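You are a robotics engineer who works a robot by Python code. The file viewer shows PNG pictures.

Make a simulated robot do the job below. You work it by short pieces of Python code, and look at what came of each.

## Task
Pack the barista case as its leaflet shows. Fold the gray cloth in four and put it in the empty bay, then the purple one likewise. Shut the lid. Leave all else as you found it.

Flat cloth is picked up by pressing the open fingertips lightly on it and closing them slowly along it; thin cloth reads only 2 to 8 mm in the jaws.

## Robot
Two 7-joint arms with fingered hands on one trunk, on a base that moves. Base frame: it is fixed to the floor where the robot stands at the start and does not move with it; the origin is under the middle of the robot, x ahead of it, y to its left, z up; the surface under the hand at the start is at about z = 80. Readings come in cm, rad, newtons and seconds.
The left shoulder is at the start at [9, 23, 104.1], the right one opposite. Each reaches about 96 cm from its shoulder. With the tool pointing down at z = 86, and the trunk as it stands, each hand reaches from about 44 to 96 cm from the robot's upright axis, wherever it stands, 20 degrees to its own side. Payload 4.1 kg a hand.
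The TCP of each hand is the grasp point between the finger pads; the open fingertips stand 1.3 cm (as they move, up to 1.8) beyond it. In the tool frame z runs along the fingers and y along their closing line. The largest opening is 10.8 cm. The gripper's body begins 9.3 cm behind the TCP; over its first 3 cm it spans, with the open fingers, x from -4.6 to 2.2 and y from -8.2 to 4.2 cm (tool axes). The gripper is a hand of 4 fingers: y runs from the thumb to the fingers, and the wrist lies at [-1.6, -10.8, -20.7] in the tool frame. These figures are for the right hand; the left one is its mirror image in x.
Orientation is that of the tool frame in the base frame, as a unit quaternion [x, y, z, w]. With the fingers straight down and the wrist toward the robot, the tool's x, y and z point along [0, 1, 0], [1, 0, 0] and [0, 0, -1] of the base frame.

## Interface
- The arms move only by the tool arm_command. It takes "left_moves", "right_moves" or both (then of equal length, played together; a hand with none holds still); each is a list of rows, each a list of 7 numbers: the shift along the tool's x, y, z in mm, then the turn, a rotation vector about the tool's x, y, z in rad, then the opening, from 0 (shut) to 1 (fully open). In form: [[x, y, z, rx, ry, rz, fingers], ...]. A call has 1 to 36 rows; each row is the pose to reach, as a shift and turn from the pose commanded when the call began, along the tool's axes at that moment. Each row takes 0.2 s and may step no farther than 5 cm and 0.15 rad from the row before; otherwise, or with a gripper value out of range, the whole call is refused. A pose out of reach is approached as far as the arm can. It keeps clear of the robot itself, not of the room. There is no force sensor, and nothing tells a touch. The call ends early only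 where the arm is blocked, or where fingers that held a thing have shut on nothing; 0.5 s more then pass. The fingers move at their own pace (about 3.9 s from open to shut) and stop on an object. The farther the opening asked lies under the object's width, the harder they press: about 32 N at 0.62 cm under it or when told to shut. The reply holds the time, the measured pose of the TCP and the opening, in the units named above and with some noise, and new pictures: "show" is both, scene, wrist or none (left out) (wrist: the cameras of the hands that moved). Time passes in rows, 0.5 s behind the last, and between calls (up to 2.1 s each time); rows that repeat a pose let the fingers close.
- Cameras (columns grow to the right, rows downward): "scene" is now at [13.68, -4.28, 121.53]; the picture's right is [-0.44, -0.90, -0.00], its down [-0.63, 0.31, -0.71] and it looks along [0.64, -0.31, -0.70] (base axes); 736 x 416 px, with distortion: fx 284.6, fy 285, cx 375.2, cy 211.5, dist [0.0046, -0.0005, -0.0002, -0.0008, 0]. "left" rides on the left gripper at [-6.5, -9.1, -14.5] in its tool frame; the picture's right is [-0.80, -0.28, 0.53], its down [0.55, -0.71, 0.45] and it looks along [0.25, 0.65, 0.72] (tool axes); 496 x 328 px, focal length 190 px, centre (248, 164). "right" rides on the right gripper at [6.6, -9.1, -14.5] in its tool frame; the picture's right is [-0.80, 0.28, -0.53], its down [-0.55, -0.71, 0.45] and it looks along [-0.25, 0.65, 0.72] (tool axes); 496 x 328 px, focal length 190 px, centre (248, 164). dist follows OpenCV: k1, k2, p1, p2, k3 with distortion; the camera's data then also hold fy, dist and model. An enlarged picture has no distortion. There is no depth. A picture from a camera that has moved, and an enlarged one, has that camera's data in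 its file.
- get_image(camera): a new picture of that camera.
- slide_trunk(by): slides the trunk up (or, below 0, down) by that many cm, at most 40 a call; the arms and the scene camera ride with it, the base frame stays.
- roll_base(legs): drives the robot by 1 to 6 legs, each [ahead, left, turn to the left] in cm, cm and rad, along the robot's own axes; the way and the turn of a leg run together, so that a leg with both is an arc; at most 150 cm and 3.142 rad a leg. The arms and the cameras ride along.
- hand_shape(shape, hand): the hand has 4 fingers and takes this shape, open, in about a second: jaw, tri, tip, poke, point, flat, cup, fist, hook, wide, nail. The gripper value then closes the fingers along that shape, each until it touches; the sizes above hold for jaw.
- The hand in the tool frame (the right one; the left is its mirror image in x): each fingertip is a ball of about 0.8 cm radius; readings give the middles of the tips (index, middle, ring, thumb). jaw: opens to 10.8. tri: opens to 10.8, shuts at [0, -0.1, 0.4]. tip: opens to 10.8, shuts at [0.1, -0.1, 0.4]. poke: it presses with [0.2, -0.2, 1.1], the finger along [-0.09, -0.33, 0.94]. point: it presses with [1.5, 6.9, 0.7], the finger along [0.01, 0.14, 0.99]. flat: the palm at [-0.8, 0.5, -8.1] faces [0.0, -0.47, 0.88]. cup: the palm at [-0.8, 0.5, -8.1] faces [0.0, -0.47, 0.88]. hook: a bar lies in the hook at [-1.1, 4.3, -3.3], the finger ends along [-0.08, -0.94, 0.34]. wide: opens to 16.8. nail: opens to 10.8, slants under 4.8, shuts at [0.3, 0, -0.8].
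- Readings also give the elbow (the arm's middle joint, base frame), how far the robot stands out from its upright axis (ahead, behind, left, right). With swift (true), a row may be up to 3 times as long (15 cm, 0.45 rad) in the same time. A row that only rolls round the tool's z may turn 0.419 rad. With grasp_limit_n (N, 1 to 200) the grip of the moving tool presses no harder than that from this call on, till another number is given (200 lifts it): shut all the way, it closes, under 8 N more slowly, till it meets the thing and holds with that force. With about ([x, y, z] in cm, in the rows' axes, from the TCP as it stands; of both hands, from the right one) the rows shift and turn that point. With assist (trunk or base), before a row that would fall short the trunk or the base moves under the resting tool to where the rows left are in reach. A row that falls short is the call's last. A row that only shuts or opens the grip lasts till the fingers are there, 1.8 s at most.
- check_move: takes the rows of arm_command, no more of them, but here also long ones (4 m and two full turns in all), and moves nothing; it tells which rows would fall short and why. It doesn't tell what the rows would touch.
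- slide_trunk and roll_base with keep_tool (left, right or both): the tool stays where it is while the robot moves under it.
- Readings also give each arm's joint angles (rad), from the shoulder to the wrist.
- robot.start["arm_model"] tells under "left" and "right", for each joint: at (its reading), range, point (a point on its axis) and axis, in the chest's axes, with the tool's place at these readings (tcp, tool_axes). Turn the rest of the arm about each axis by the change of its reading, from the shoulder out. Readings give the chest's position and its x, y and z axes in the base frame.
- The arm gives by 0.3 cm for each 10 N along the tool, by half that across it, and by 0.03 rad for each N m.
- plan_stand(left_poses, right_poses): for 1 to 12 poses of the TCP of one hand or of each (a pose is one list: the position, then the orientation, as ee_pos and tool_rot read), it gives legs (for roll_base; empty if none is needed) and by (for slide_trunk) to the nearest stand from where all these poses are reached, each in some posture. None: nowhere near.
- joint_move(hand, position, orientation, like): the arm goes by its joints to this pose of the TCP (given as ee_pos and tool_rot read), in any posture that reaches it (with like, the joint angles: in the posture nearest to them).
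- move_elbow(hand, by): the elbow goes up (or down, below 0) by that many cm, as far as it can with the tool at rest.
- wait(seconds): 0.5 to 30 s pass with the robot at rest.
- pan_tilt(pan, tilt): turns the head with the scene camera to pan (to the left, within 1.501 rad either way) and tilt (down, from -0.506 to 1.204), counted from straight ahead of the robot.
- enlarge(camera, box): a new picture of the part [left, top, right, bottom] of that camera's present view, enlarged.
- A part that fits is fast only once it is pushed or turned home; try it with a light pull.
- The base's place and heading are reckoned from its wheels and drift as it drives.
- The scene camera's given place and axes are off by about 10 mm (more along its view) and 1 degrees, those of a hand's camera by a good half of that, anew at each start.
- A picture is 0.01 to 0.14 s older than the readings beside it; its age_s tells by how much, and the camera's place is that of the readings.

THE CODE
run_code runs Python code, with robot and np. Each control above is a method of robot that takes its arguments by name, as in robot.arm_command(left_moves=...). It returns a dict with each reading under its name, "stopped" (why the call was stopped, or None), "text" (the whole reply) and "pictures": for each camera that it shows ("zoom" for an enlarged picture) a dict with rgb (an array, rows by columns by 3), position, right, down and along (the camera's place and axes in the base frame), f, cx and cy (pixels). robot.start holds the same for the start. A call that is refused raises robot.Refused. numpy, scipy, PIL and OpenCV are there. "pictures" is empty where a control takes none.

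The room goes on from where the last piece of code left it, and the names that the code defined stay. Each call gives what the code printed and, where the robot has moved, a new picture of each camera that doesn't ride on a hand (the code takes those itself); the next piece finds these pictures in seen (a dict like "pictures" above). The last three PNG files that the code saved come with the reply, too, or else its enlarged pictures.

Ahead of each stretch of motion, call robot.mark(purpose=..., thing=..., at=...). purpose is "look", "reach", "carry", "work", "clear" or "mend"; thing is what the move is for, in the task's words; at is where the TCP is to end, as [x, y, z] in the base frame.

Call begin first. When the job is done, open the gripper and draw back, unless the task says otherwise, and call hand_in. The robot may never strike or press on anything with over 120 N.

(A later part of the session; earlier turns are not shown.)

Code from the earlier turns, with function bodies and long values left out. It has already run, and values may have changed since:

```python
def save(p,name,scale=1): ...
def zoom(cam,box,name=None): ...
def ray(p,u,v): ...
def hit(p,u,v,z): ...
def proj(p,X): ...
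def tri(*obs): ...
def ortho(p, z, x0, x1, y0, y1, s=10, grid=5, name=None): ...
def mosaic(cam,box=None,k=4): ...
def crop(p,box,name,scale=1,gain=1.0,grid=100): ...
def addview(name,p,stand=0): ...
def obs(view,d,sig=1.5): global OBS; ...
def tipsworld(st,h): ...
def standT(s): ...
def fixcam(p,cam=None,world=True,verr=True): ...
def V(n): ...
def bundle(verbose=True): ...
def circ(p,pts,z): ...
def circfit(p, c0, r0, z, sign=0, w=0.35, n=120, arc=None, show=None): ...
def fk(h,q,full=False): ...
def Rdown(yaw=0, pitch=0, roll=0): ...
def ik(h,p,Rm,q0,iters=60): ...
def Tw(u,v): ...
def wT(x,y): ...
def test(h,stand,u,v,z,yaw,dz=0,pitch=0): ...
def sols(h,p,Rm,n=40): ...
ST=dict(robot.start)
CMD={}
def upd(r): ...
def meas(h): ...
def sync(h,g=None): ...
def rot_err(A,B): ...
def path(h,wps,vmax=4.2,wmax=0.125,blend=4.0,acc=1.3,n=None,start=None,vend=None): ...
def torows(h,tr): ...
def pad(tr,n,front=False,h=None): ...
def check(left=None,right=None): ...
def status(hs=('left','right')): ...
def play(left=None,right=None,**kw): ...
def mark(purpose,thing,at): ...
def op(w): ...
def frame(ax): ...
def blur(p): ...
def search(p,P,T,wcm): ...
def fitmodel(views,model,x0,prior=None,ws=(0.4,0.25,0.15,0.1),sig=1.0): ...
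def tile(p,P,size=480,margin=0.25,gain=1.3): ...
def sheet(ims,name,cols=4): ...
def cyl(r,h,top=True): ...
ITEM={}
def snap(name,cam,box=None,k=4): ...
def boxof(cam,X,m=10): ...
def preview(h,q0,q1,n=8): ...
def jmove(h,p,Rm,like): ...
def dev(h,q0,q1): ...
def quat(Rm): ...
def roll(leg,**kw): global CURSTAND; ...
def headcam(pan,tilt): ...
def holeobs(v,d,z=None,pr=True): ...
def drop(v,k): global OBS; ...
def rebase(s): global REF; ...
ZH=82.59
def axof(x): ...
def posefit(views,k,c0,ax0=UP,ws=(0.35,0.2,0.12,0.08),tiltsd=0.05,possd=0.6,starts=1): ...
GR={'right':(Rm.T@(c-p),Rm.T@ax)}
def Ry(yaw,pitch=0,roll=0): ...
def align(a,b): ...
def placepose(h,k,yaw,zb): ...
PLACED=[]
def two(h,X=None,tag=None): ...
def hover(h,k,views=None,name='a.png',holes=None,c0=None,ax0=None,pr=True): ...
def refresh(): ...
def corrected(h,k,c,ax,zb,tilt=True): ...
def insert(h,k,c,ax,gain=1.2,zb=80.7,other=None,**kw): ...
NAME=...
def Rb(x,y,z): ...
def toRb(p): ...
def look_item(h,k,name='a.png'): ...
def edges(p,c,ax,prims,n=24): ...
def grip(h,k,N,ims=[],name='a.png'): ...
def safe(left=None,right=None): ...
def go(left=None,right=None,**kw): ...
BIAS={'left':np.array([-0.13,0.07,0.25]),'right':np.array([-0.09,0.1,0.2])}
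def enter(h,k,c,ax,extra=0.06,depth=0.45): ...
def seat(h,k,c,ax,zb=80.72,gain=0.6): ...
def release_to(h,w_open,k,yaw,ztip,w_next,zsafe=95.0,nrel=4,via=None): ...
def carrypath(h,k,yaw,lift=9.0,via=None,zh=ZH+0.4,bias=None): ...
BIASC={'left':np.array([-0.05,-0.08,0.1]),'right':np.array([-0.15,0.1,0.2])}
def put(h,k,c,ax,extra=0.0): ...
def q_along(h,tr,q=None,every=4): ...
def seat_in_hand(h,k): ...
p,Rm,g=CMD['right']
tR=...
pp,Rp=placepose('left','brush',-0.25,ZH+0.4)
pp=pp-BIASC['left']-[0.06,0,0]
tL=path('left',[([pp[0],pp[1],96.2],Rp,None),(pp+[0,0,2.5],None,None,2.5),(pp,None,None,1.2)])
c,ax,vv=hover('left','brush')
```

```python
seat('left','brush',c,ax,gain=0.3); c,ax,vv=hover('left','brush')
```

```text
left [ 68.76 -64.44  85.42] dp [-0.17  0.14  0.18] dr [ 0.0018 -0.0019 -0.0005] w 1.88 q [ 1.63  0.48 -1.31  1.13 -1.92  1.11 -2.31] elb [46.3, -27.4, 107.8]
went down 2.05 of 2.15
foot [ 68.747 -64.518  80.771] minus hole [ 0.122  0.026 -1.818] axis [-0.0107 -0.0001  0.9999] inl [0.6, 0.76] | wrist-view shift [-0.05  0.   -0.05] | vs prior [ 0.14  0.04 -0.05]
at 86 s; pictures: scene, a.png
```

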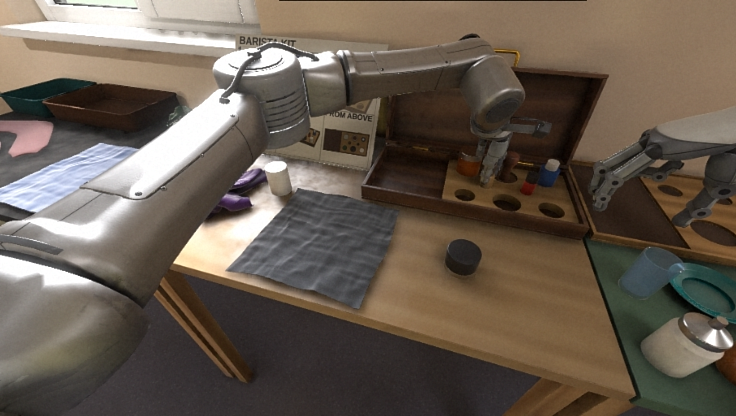

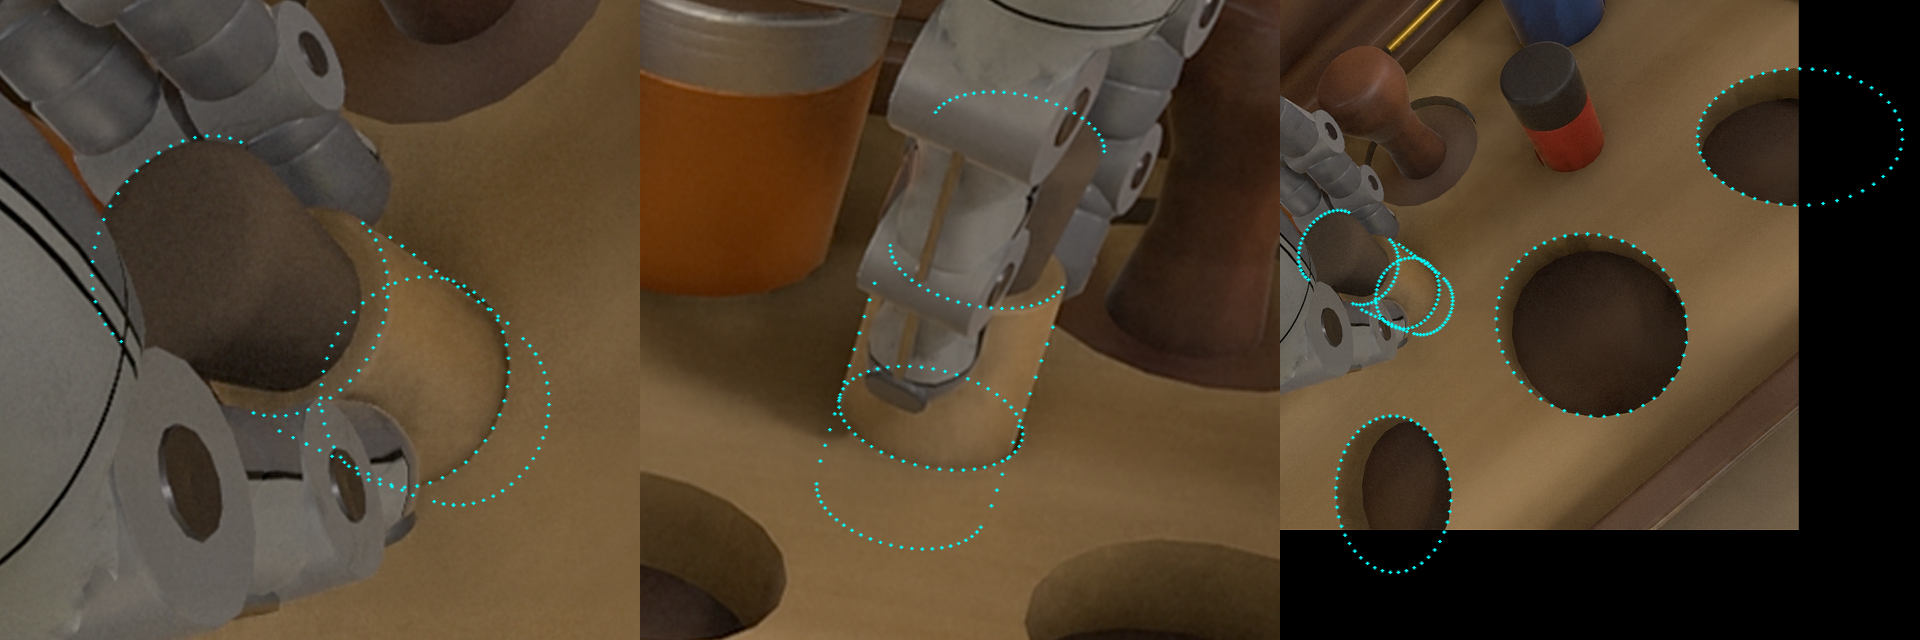

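```python
PLACED.append('brush')
BIAS['left']=np.array([-0.1,0.17,0.28]); BIAS['right']=np.array([-0.12,0.05,0.08])
tL=release_to('left',3.7,'white',0.15,84.7,7.0,95)
bc=ITEM['black']['c']; t=np.r_[bc[:2],83.2+0.37]-BIAS['right']
tR=path('right',[([t[0],t[1],92],Ry(1.5),op(7.7)),(t,None,None,2.5)],vmax=4.4)
print(len(tL),len(tR)); n=max(len(tL),len(tR)+13)
mark('reach',NAME['black'],t); go(left=tL,right=pad(tR,n,True,'right'))
look_item('right','black','a.png'); look_item('left','white','b.png')
```

```text
24 12
left [ 62.07 -17.19  85.05] dp [-0.17  0.16  0.26] dr [ 0.0057  0.0001 -0.0038] w 7.23 q [ 1.35  1.55 -1.29  1.82 -1.85  1.03 -2.28] elb [27.3, 7.1, 111.0]
right [ 45.88 -57.89  83.54] dp [-0.13 -0.    0.05] dr [-0.0046 -0.0056 -0.0003] w 7.69 q [ 1.17  0.91 -0.96  1.85 -1.43  1.13  2.73] elb [29.9, -97.7, 97.8]
black [ 45.84 -57.77] shift [-0.05  0.07] [0.52, 0.83] in tool [0.09 0.12 3.54]
white [ 62.07 -17.24] shift [-0.06 -0.05] [0.78, 0.49] in tool [-0.08  0.    5.05]
at 93 s; pictures: scene, a.png, b.png
```

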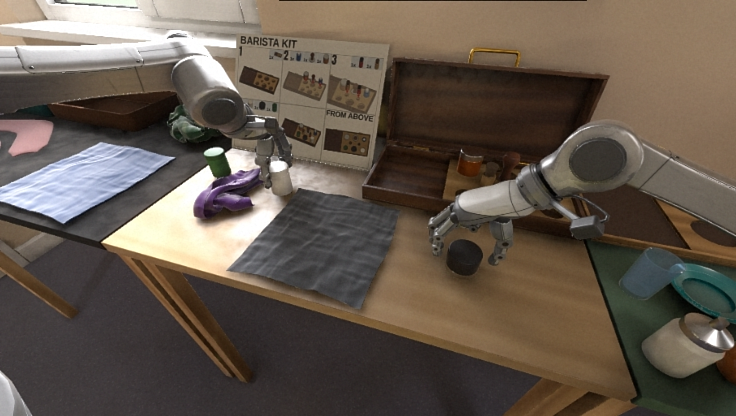

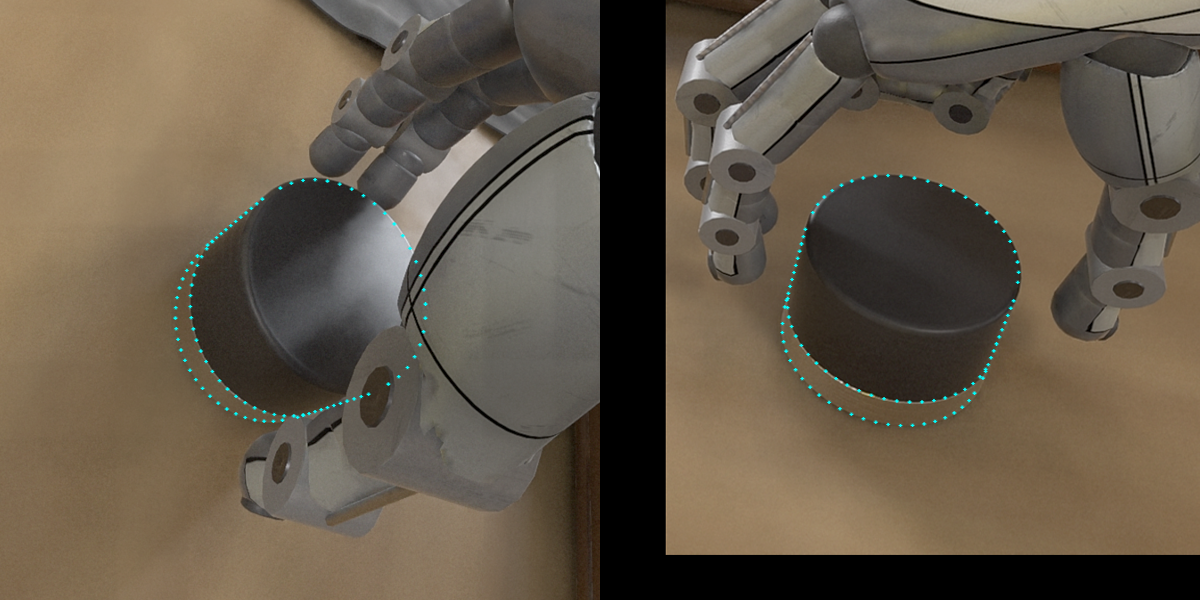

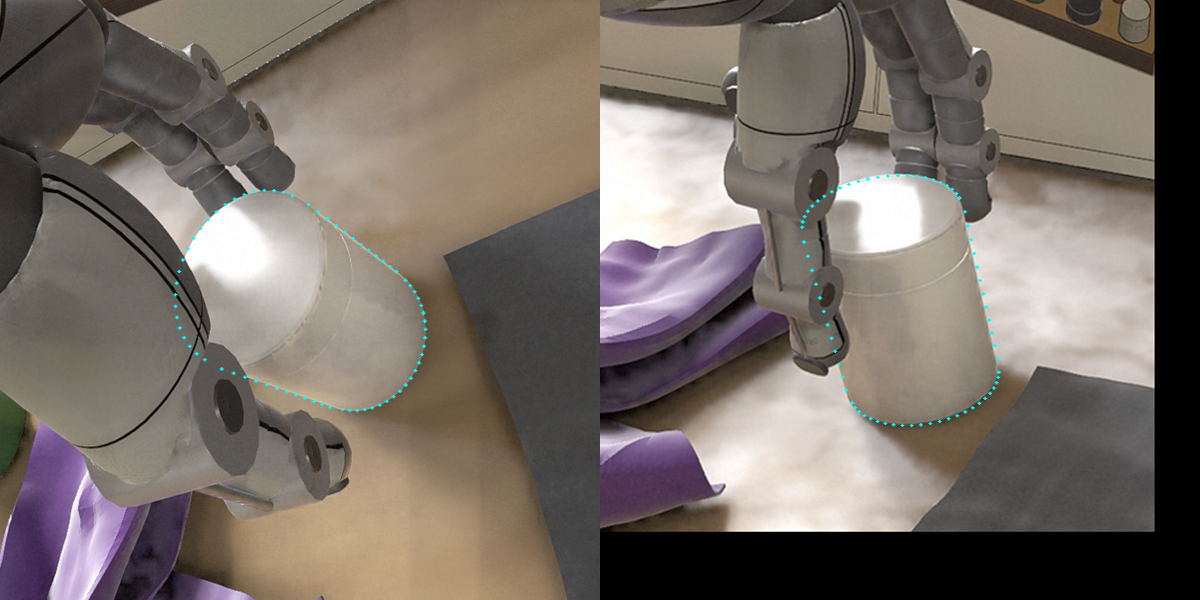

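```python
mark('reach',NAME['black'],CMD['right'][0])
play(left=[(*CMD['left'][:2],0.0)],right=[(*CMD['right'][:2],0.0)],grasp_limit_n=16)
sheet(seat_in_hand('right','black')+seat_in_hand('left','white'),'b.png',4)
assert 4.3<ST['right_grip_width']<6 and 3.6<ST['left_grip_width']<5.2
BIASC['right']=np.array([-0.02,0.02,0.1])
tR=carrypath('right','black',1.55,lift=7.5)
p=CMD['left'][0]; tL=path('left',[(p+[0,0,11],None,None),(Rb(62,27,96),Ry(0.05),None)],blend=5)
mark('carry',NAME['black'],tR[-1][0]); go(left=tL,right=tR)
c,ax,vv=hover('right','black')
```

```text
left [ 62.09 -17.22  85.01] dp [-0.15  0.13  0.22] dr [ 0.0057  0.0001 -0.0038] w 3.99 q [ 1.35  1.55 -1.29  1.82 -1.85  1.03 -2.28] elb [27.4, 7.1, 111.0]
right [ 45.88 -57.88  83.53] dp [-0.13  0.01  0.04] dr [-0.0046 -0.0056 -0.0003] w 4.82 q [ 1.17  0.91 -0.96  1.85 -1.43  1.14  2.73] elb [29.9, -97.7, 97.8]
black foot [ 45.71 -57.97  80.09] axis [ 0.006 -0.003  1.   ] [0.66, 0.84] in tool [ 0.17 -0.11  3.44] [[0.97, 3.13, 0.43], [-0.9, 3.12, 0.35], [-2.72, -0.63, -6.96], [-0.25, -3.47, 0.37]]
white foot [ 61.6  -17.33  80.15] axis [-0.018 -0.01   1.   ] [0.67, 0.79] in tool [-0.13 -0.49  4.86] [[-0.82, 2.5, 0.42], [1.0, 2.44, 0.4], [2.7, -0.64, -6.63], [0.31, -3.29, 0.33]]
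left [ 60.97 -28.22  96.24] dp [-0.15  0.07  0.24] dr [0.0043 0.0012 0.0015] w 3.86 q [ 1.59  1.38 -1.21  1.82 -1.74  1.3  -2.25] elb [32.4, 2.4, 114.4]
right [ 63.01 -68.15  86.46] dp [-0.05 -0.    0.13] dr [-0.0044 -0.0031  0.0019] w 4.72 q [ 1.28  0.8  -0.94  1.11 -1.23  1.38  2.1 ] elb [33.5, -93.6, 99.7]
foot [ 62.918 -68.242  82.918] minus hole [ 0.018 -0.013  0.33 ] axis [0.0054 0.0112 0.9999] inl [0.61, 0.84] | wrist-view shift [-0.04  0.02 -0.03] | vs prior [ 0.04  0.03 -0.1 ]
at 99 s; pictures: scene, b.png, a.png
```

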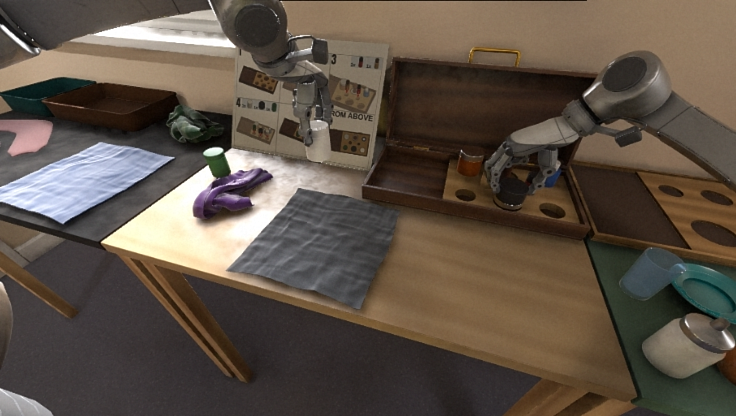

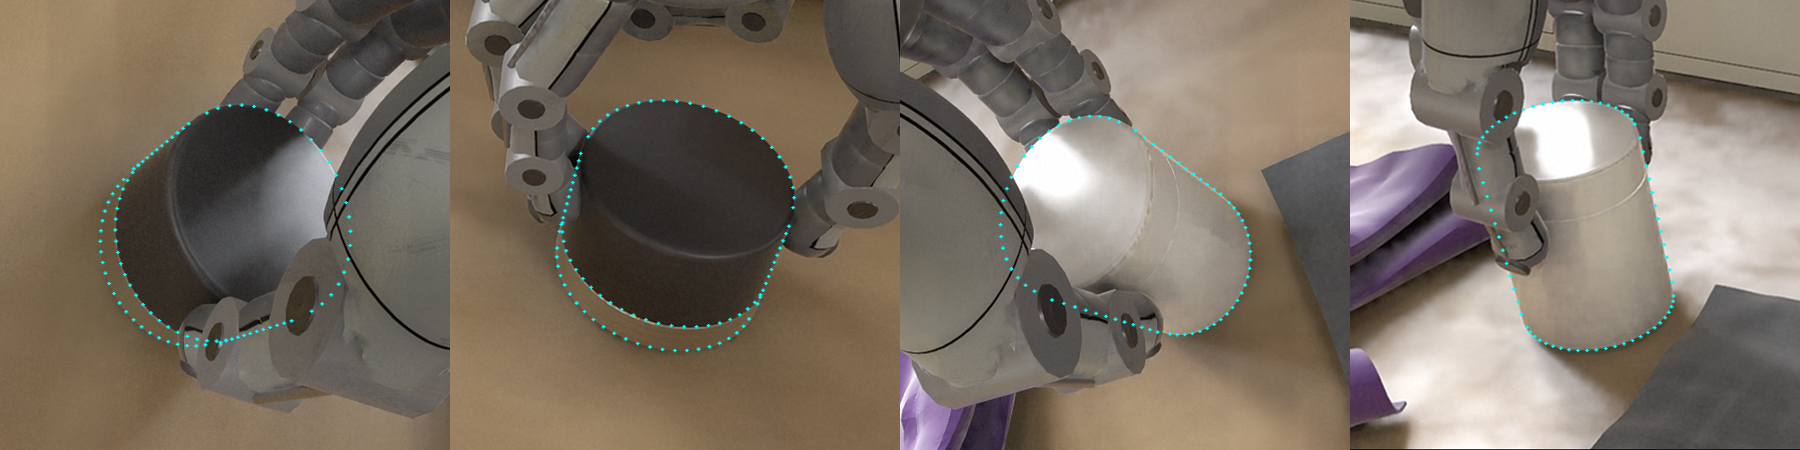

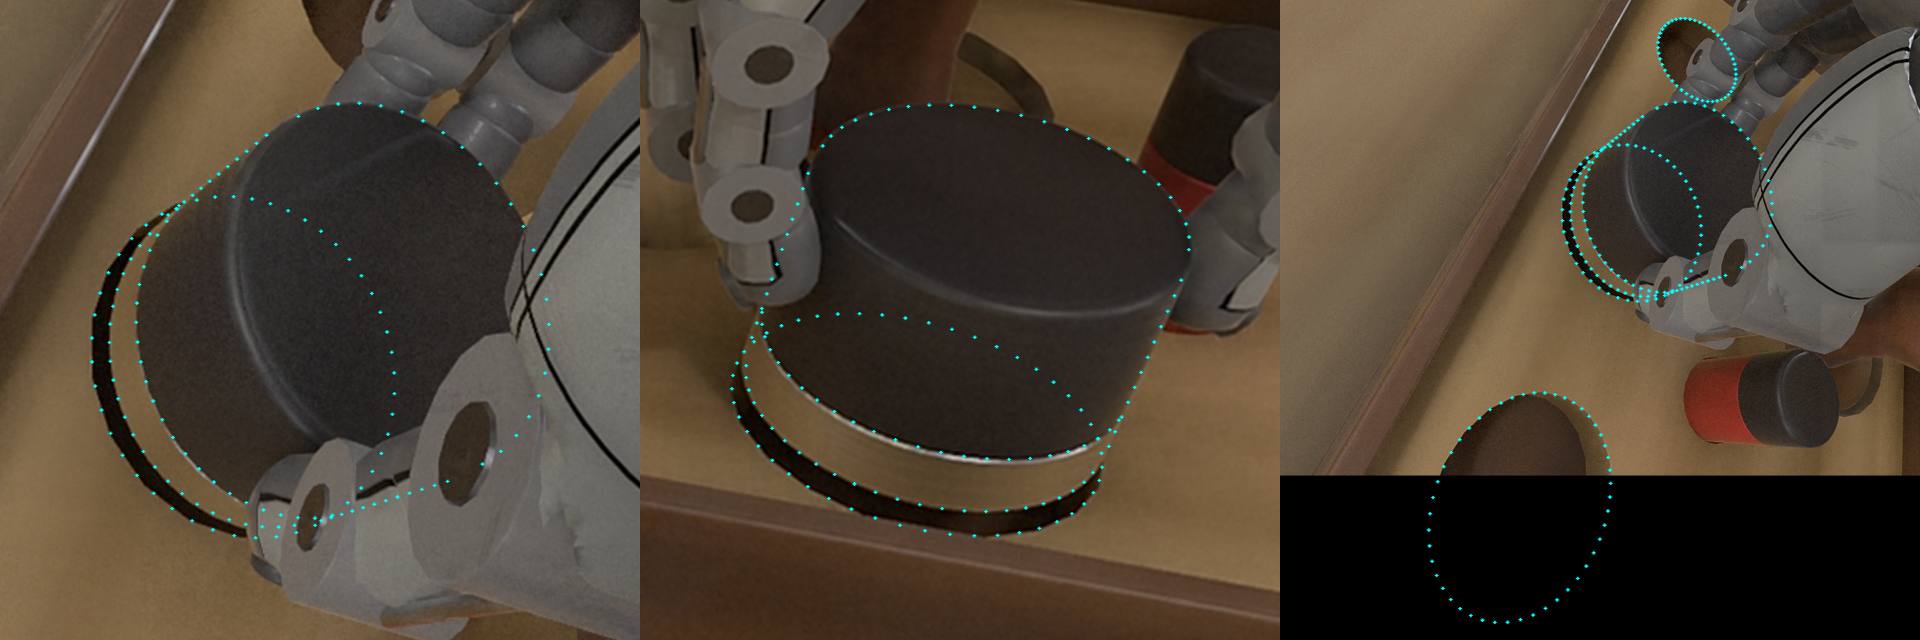

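```python
seat('right','black',c,ax,gain=0.3); c,ax,vv=hover('right','black')
# how the white tin hangs now
p,Rm=meas('left'); c0=p+Rm@GR['left'][0]
vw=two('left',[c0+[a,b,z] for a in(-5,5) for b in(-5,5) for z in(0,10)])
cw,aw,inl,Ps=posefit(vw,'white',c0,Rm@GR['left'][1],starts=3); GR['left']=(Rm.T@(cw-p),Rm.T@aw); print(GR['left'],inl)
sheet([tile(a,b,450) for a,b in zip(vw,Ps)],'b.png',2)
```

```text
right [ 63.   -68.16  84.34] dp [-0.05 -0.01  0.2 ] dr [-0.0024 -0.0033  0.0019] w 4.72 q [ 1.25  0.79 -0.94  1.12 -1.24  1.35  2.08] elb [33.3, -93.7, 98.5]
went down 2.12 of 2.20
foot [ 62.963 -68.17   80.822] minus hole [ 0.062  0.059 -1.766] axis [-0.017  -0.0185  0.9997] inl [0.43, 0.7] | wrist-view shift [-0.02  0.03 -0.07] | vs prior [0.05 0.08 0.02]
(array([-0.13046357, -0.52314315,  4.94499249]), array([ 0.00495499, -0.00361137, -0.9999812 ])) [0.72, 0.78]
at 100 s; pictures: scene, a.png, b.png
```

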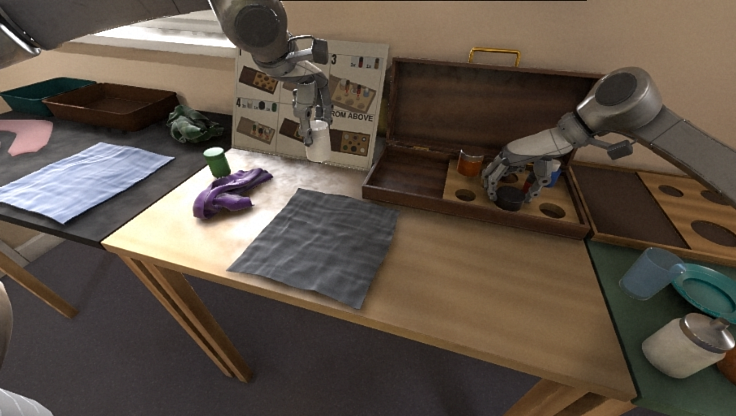

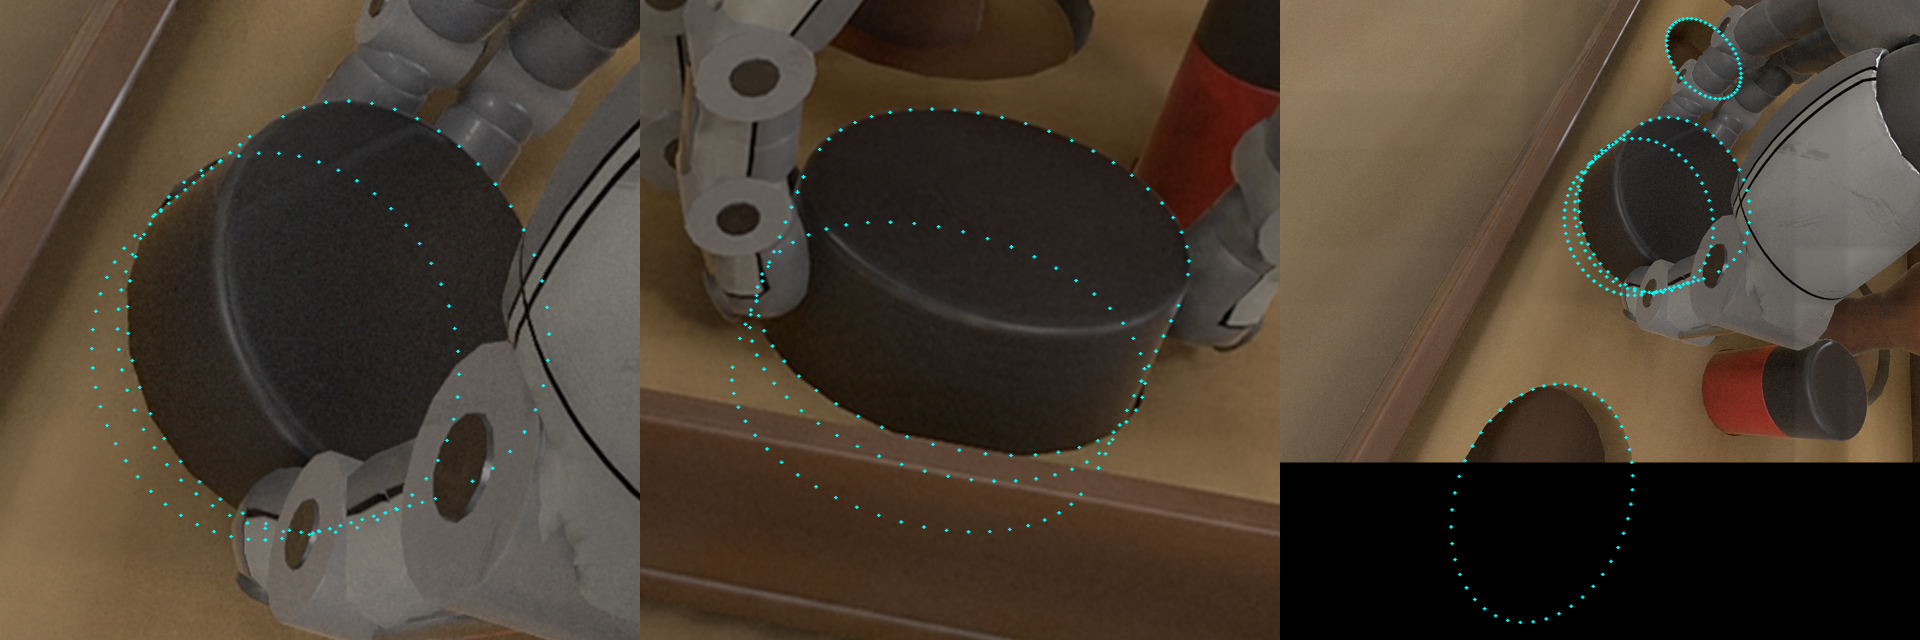

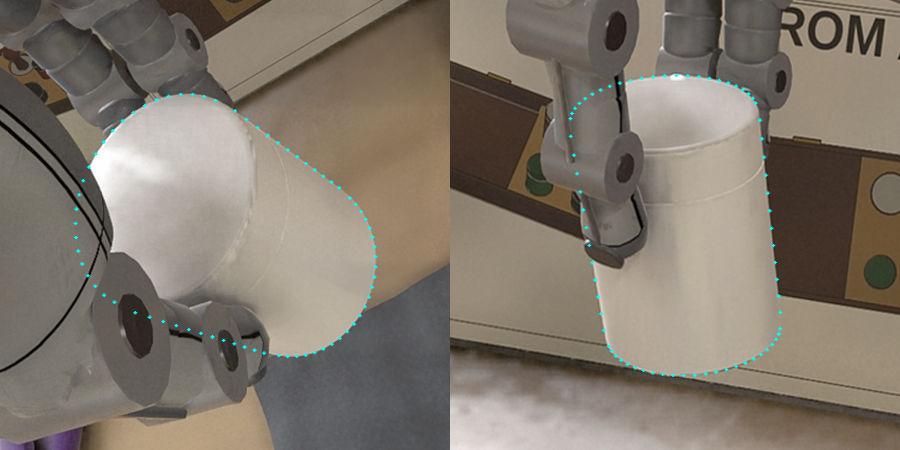

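```python
PLACED.append('black')
p,Rm,g=CMD['right']
tR=[(p,Rm,op(6.7))]*4+path('right',[([p[0],p[1],94],None,None,3.2),(Rb(54,-44,102),Ry(0.9),None)],start=(p,Rm,op(6.7)))
BIASC['left']=np.array([-0.07,0.08,0.05])
pp,Rp=placepose('left','white',-0.45,ZH+0.4); pp=pp-BIASC['left']
tL=path('left',[([pp[0],pp[1],96.2],Rp,None),(pp+[0,0,2.5],None,None,2.5),(pp,None,None,1.2)])
print(len(tR),len(tL))
mark('carry',NAME['white'],pp); go(left=pad(tL,len(tL)+8,True,'left'),right=tR)
c,ax,vv=hover('left','white')
```

```text
19 19
left [ 62.11 -77.07  88.01] dp [-0.22  0.16  0.13] dr [ 0.002  -0.0027  0.0011] w 3.76 q [ 1.74  0.23 -1.28  0.95 -1.85  1.12 -2.44] elb [44.1, -37.8, 109.2]
right [ 43.93 -97.58 102.19] dp [-0.11  0.08  0.19] dr [-0.0008 -0.0018  0.0034] w 6.83 q [ 0.99  1.67 -0.65  1.49 -0.97  1.39  2.4 ] elb [6.3, -109.1, 110.3]
foot [ 61.667 -76.803  83.017] minus hole [-0.086  0.141  0.428] axis [ 0.0114 -0.0218  0.9997] inl [0.49, 0.85] | wrist-view shift [-0.04  0.01 -0.02] | vs prior [ 0.05  0.05 -0.05]
at 108 s; pictures: scene, a.png
```

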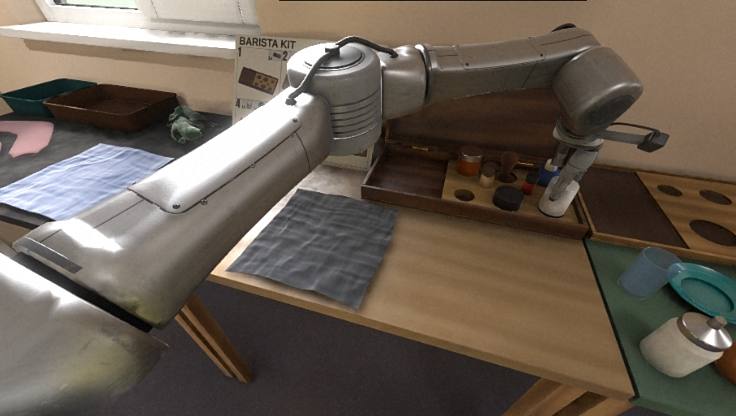

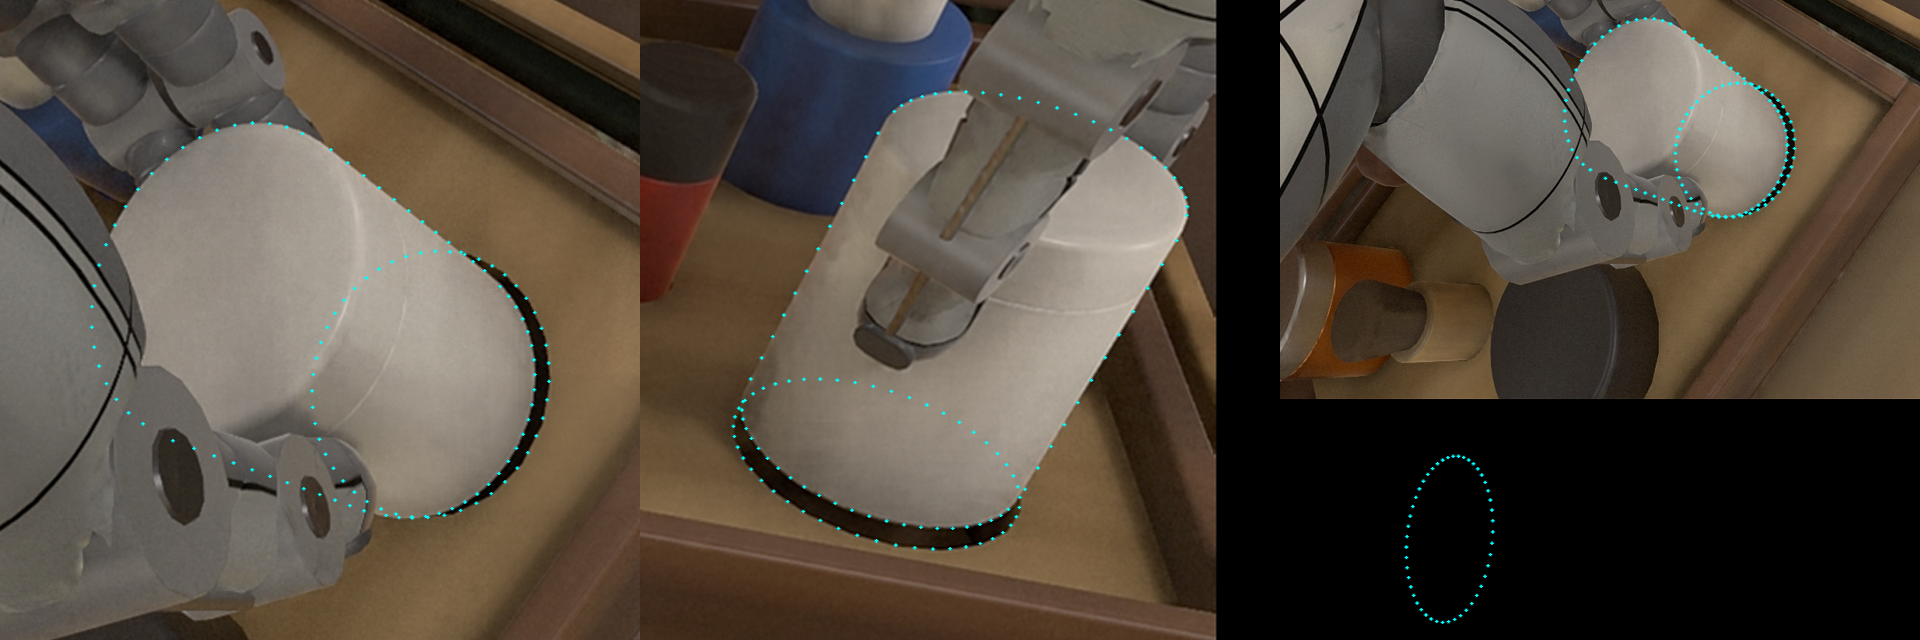

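```python
c,ax,ok=put('left','white',c,ax)
```

```text
left [ 62.26 -77.22  87.14] dp [-0.16  0.15  0.13] dr [ 0.002  -0.0027  0.0011] w 3.83 q [ 1.73  0.22 -1.29  0.94 -1.85  1.11 -2.44] elb [44.1, -38.0, 108.7]
went down 0.87 of 0.88
foot [ 61.751 -76.951  82.198] minus hole [-0.002 -0.006 -0.391] axis [ 0.0048 -0.0155  0.9999] inl [0.43, 0.72] | wrist-view shift [ 0.02 -0.02 -0.04] | vs prior [-0.07  0.    0.05]
left [ 62.19 -77.19  85.79] dp [-0.22  0.15  0.26] dr [ 0.0012 -0.0054  0.0011] w 3.83 q [ 1.72  0.22 -1.3   0.95 -1.87  1.09 -2.42] elb [44.2, -37.9, 108.0]
went down 1.35 of 1.48
foot [ 61.705 -76.953  80.841] minus hole [-0.048 -0.008 -1.748] axis [ 0.0072 -0.0074  0.9999] inl [0.3, 0.71] | wrist-view shift [-0.01 -0.01 -0.03] | vs prior [ 0.01 -0.03 -0.01]
at 110 s; pictures: scene, a.png, b.png
```

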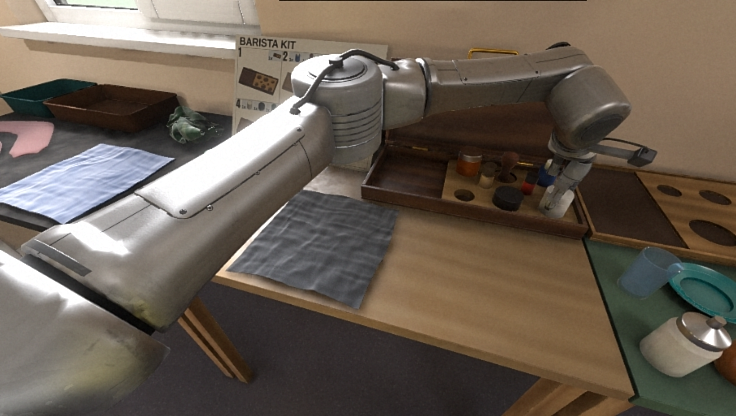

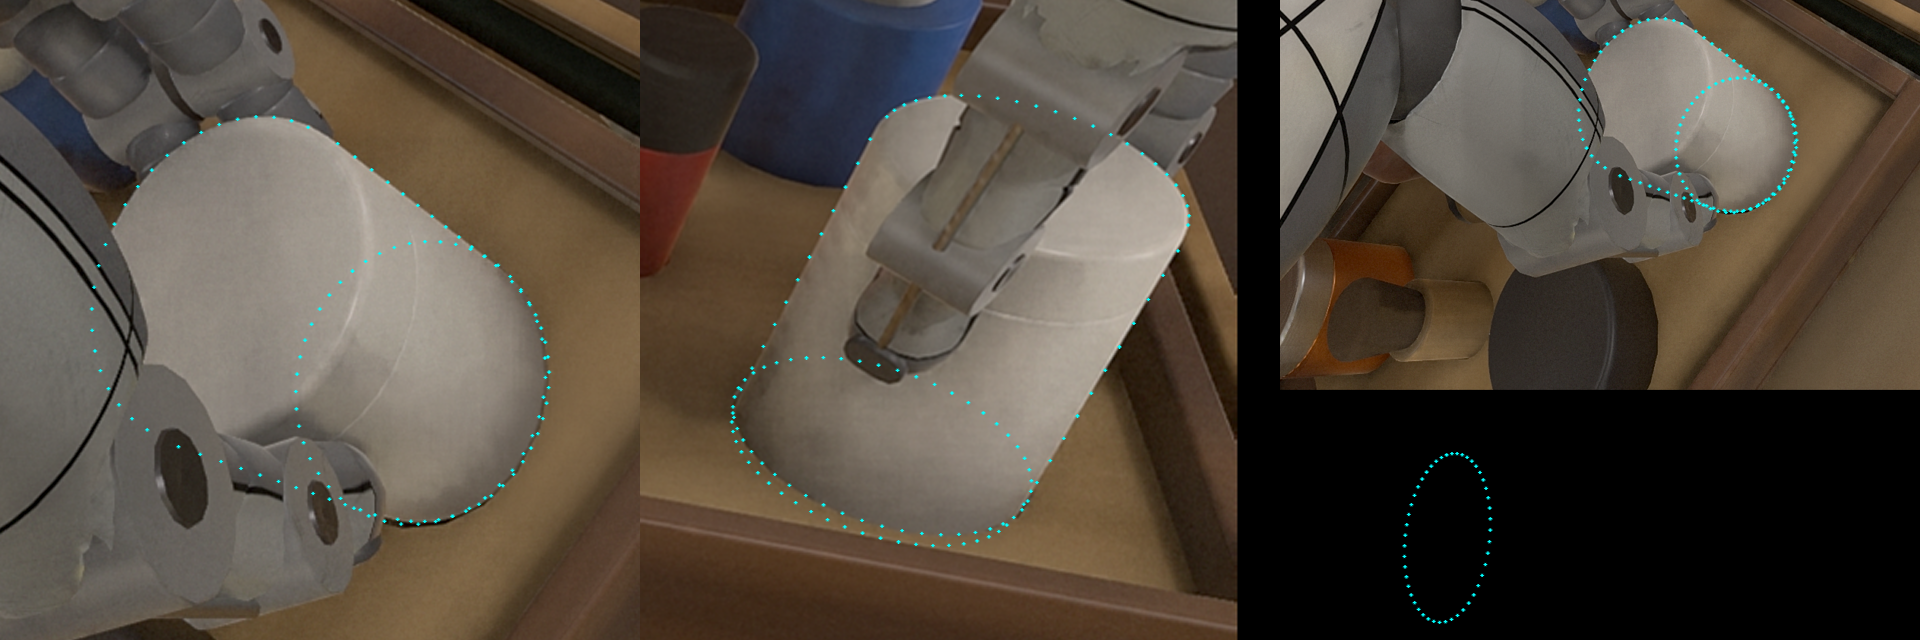

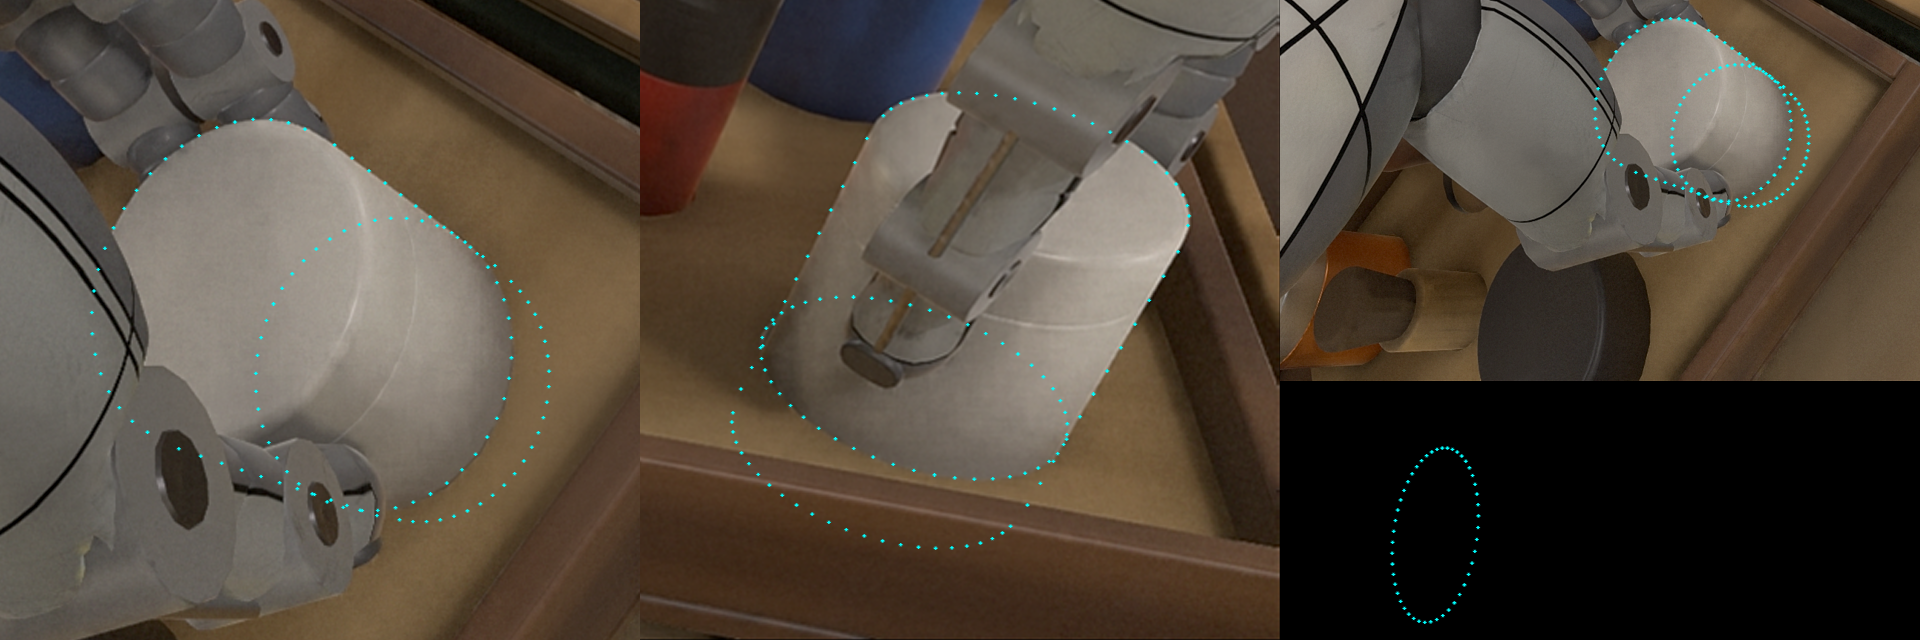

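```python
PLACED.append('white')
tL=release_to('left',6.7,'green',0.4,84.5,6.4,95,nrel=5); print(len(tL))
mark('reach',NAME['green'],tL[-1][0]); go(left=tL)
look_item('left','green','a.png')
lp=snap('Lp1','left',None,4); save(lp,'b.png')
```

```text
32
left [66.19  0.68 84.9 ] dp [-0.14  0.11  0.31] dr [ 0.0056  0.0008 -0.0053] w 6.47 q [ 1.26  1.65 -1.34  1.46 -1.69  0.9  -2.53] elb [23.7, 9.0, 110.9]
green [66.25  0.62] shift [ 0.02 -0.12] [0.86, 0.36] in tool [-0.1   0.04  4.9 ]
at 119 s; pictures: scene, a.png, b.png
```

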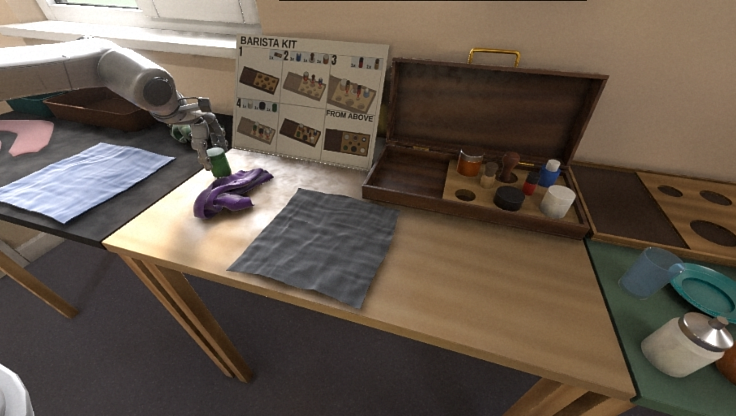

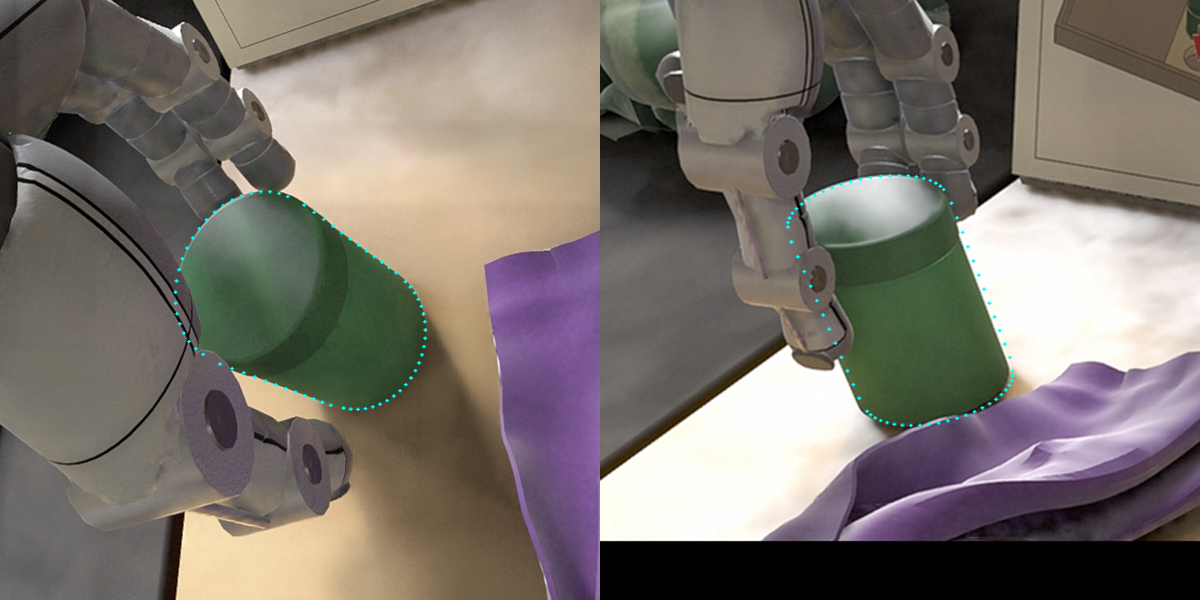

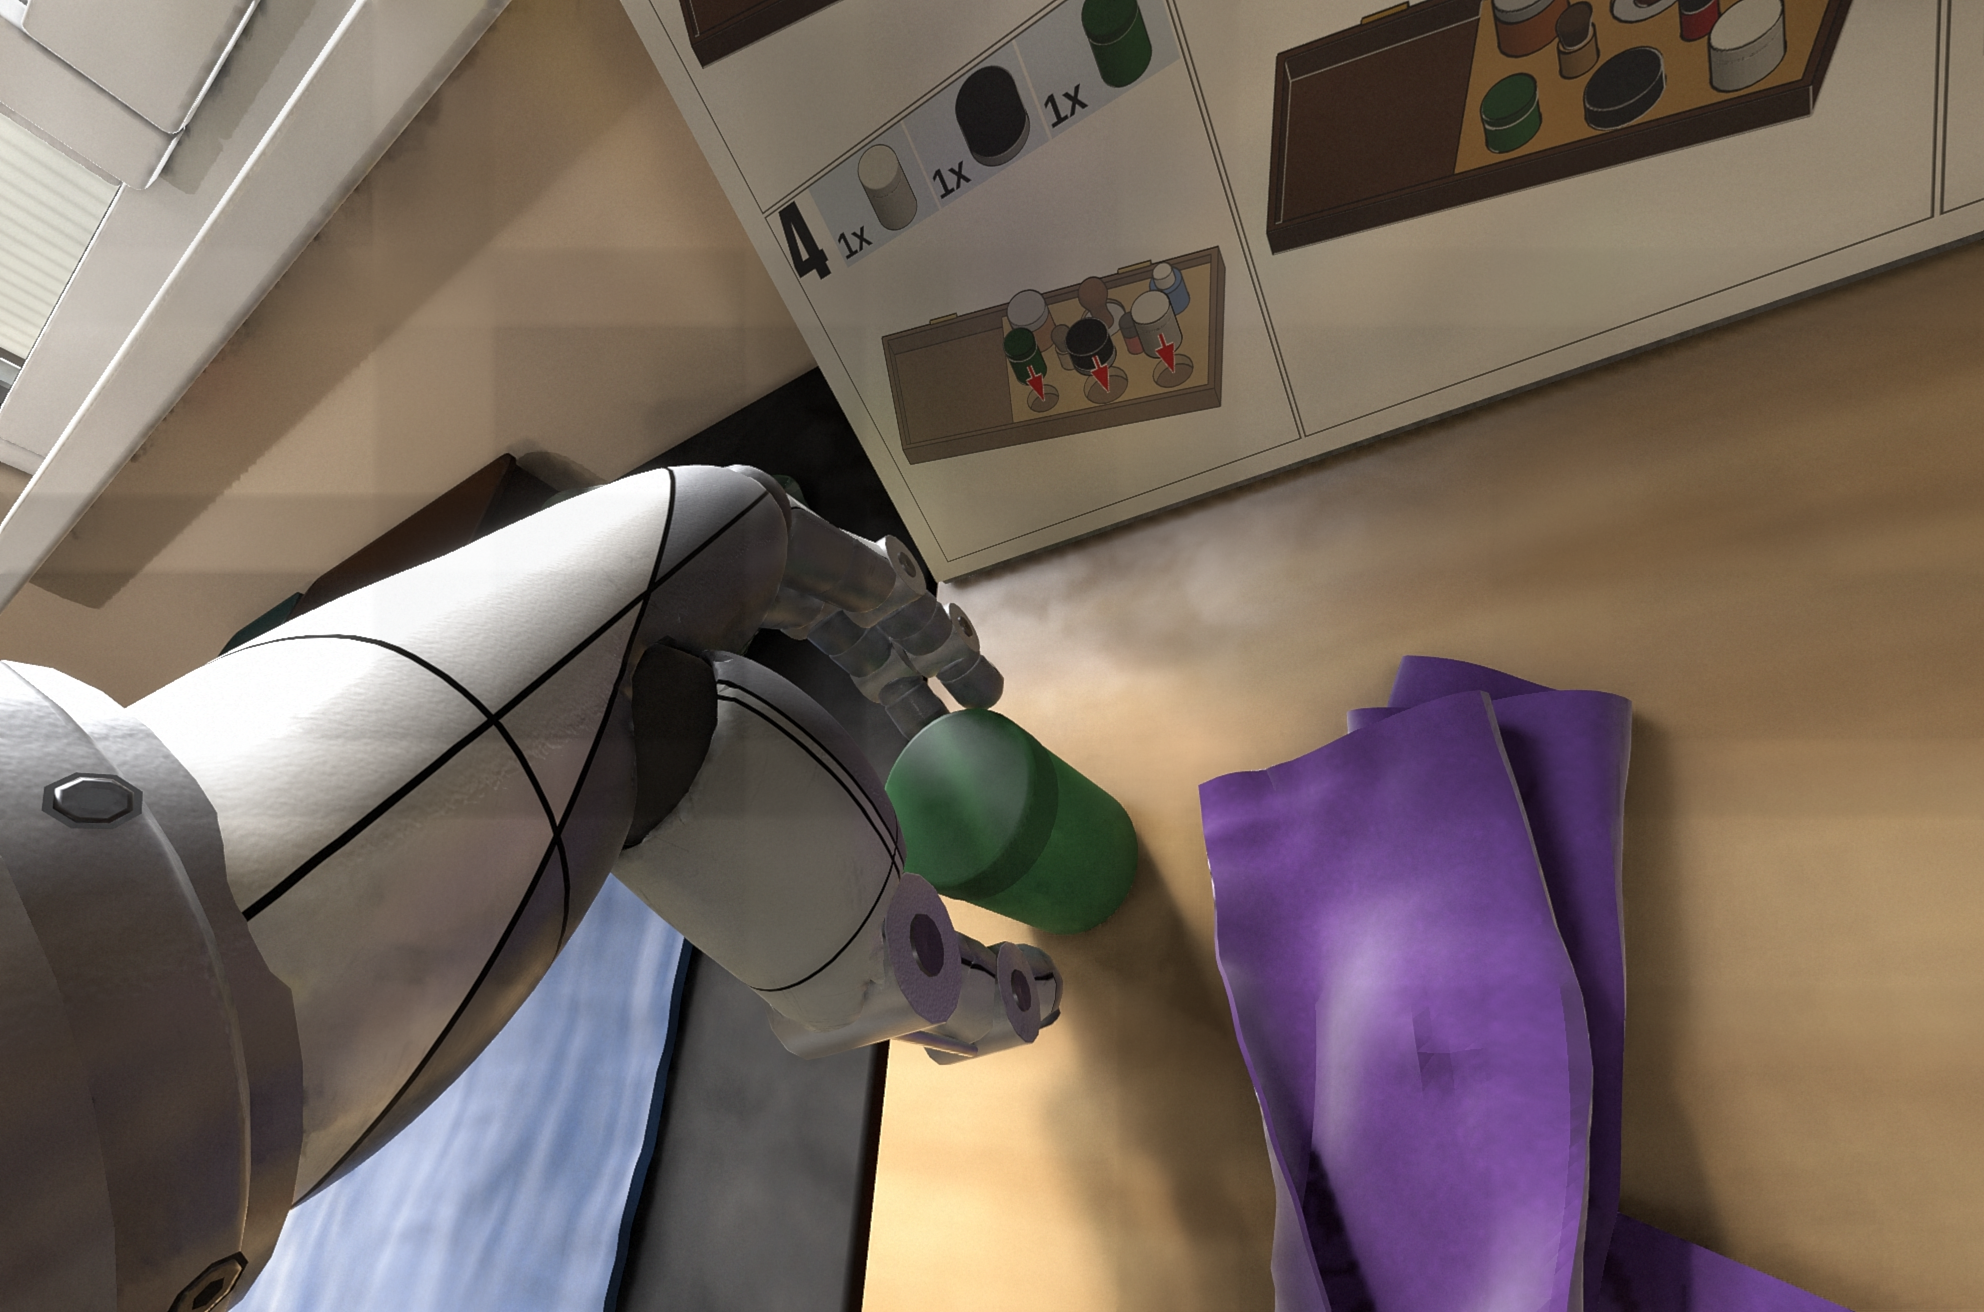

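```python
grip('left','green',16,name='b.png')
assert 3.0<ST['left_grip_width']<4.8
BIASC['left']=np.array([-0.07,0.12,0.05])
tL=carrypath('left','green',0.0,lift=10); print(len(tL))
mark('carry',NAME['green'],tL[-1][0]); go(left=tL)
c,ax,vv=hover('left','green')
```

```text
left [66.19  0.68 84.88] dp [-0.14  0.11  0.29] dr [ 0.0056  0.0008 -0.0053] w 3.66 q [ 1.26  1.65 -1.34  1.46 -1.69  0.9  -2.53] elb [23.7, 9.0, 110.9]
[[-1.07, 2.41, 0.41], [1.0, 2.4, 0.37], [2.66, -0.62, -6.6], [0.14, -2.77, 0.31]]
foot [65.96  0.55 80.07] axis [0.006 0.006 1.   ] [0.71, 0.64] in tool [-0.09 -0.26  4.81]
22
left [ 64.21 -59.47  87.92] dp [-0.12  0.15  0.16] dr [-0.0007  0.0033 -0.0024] w 3.53 q [ 1.69  0.59 -1.32  1.4  -1.99  1.35 -1.93] elb [45.8, -24.0, 111.1]
foot [ 64.049 -59.519  83.064] minus hole [ 0.009 -0.006  0.478] axis [0.0164 0.0068 0.9998] inl [0.68, 0.75] | wrist-view shift [-0.05 -0.   -0.05] | vs prior [ 0.08 -0.03 -0.04]
at 127 s; pictures: scene, b.png, a.png
```

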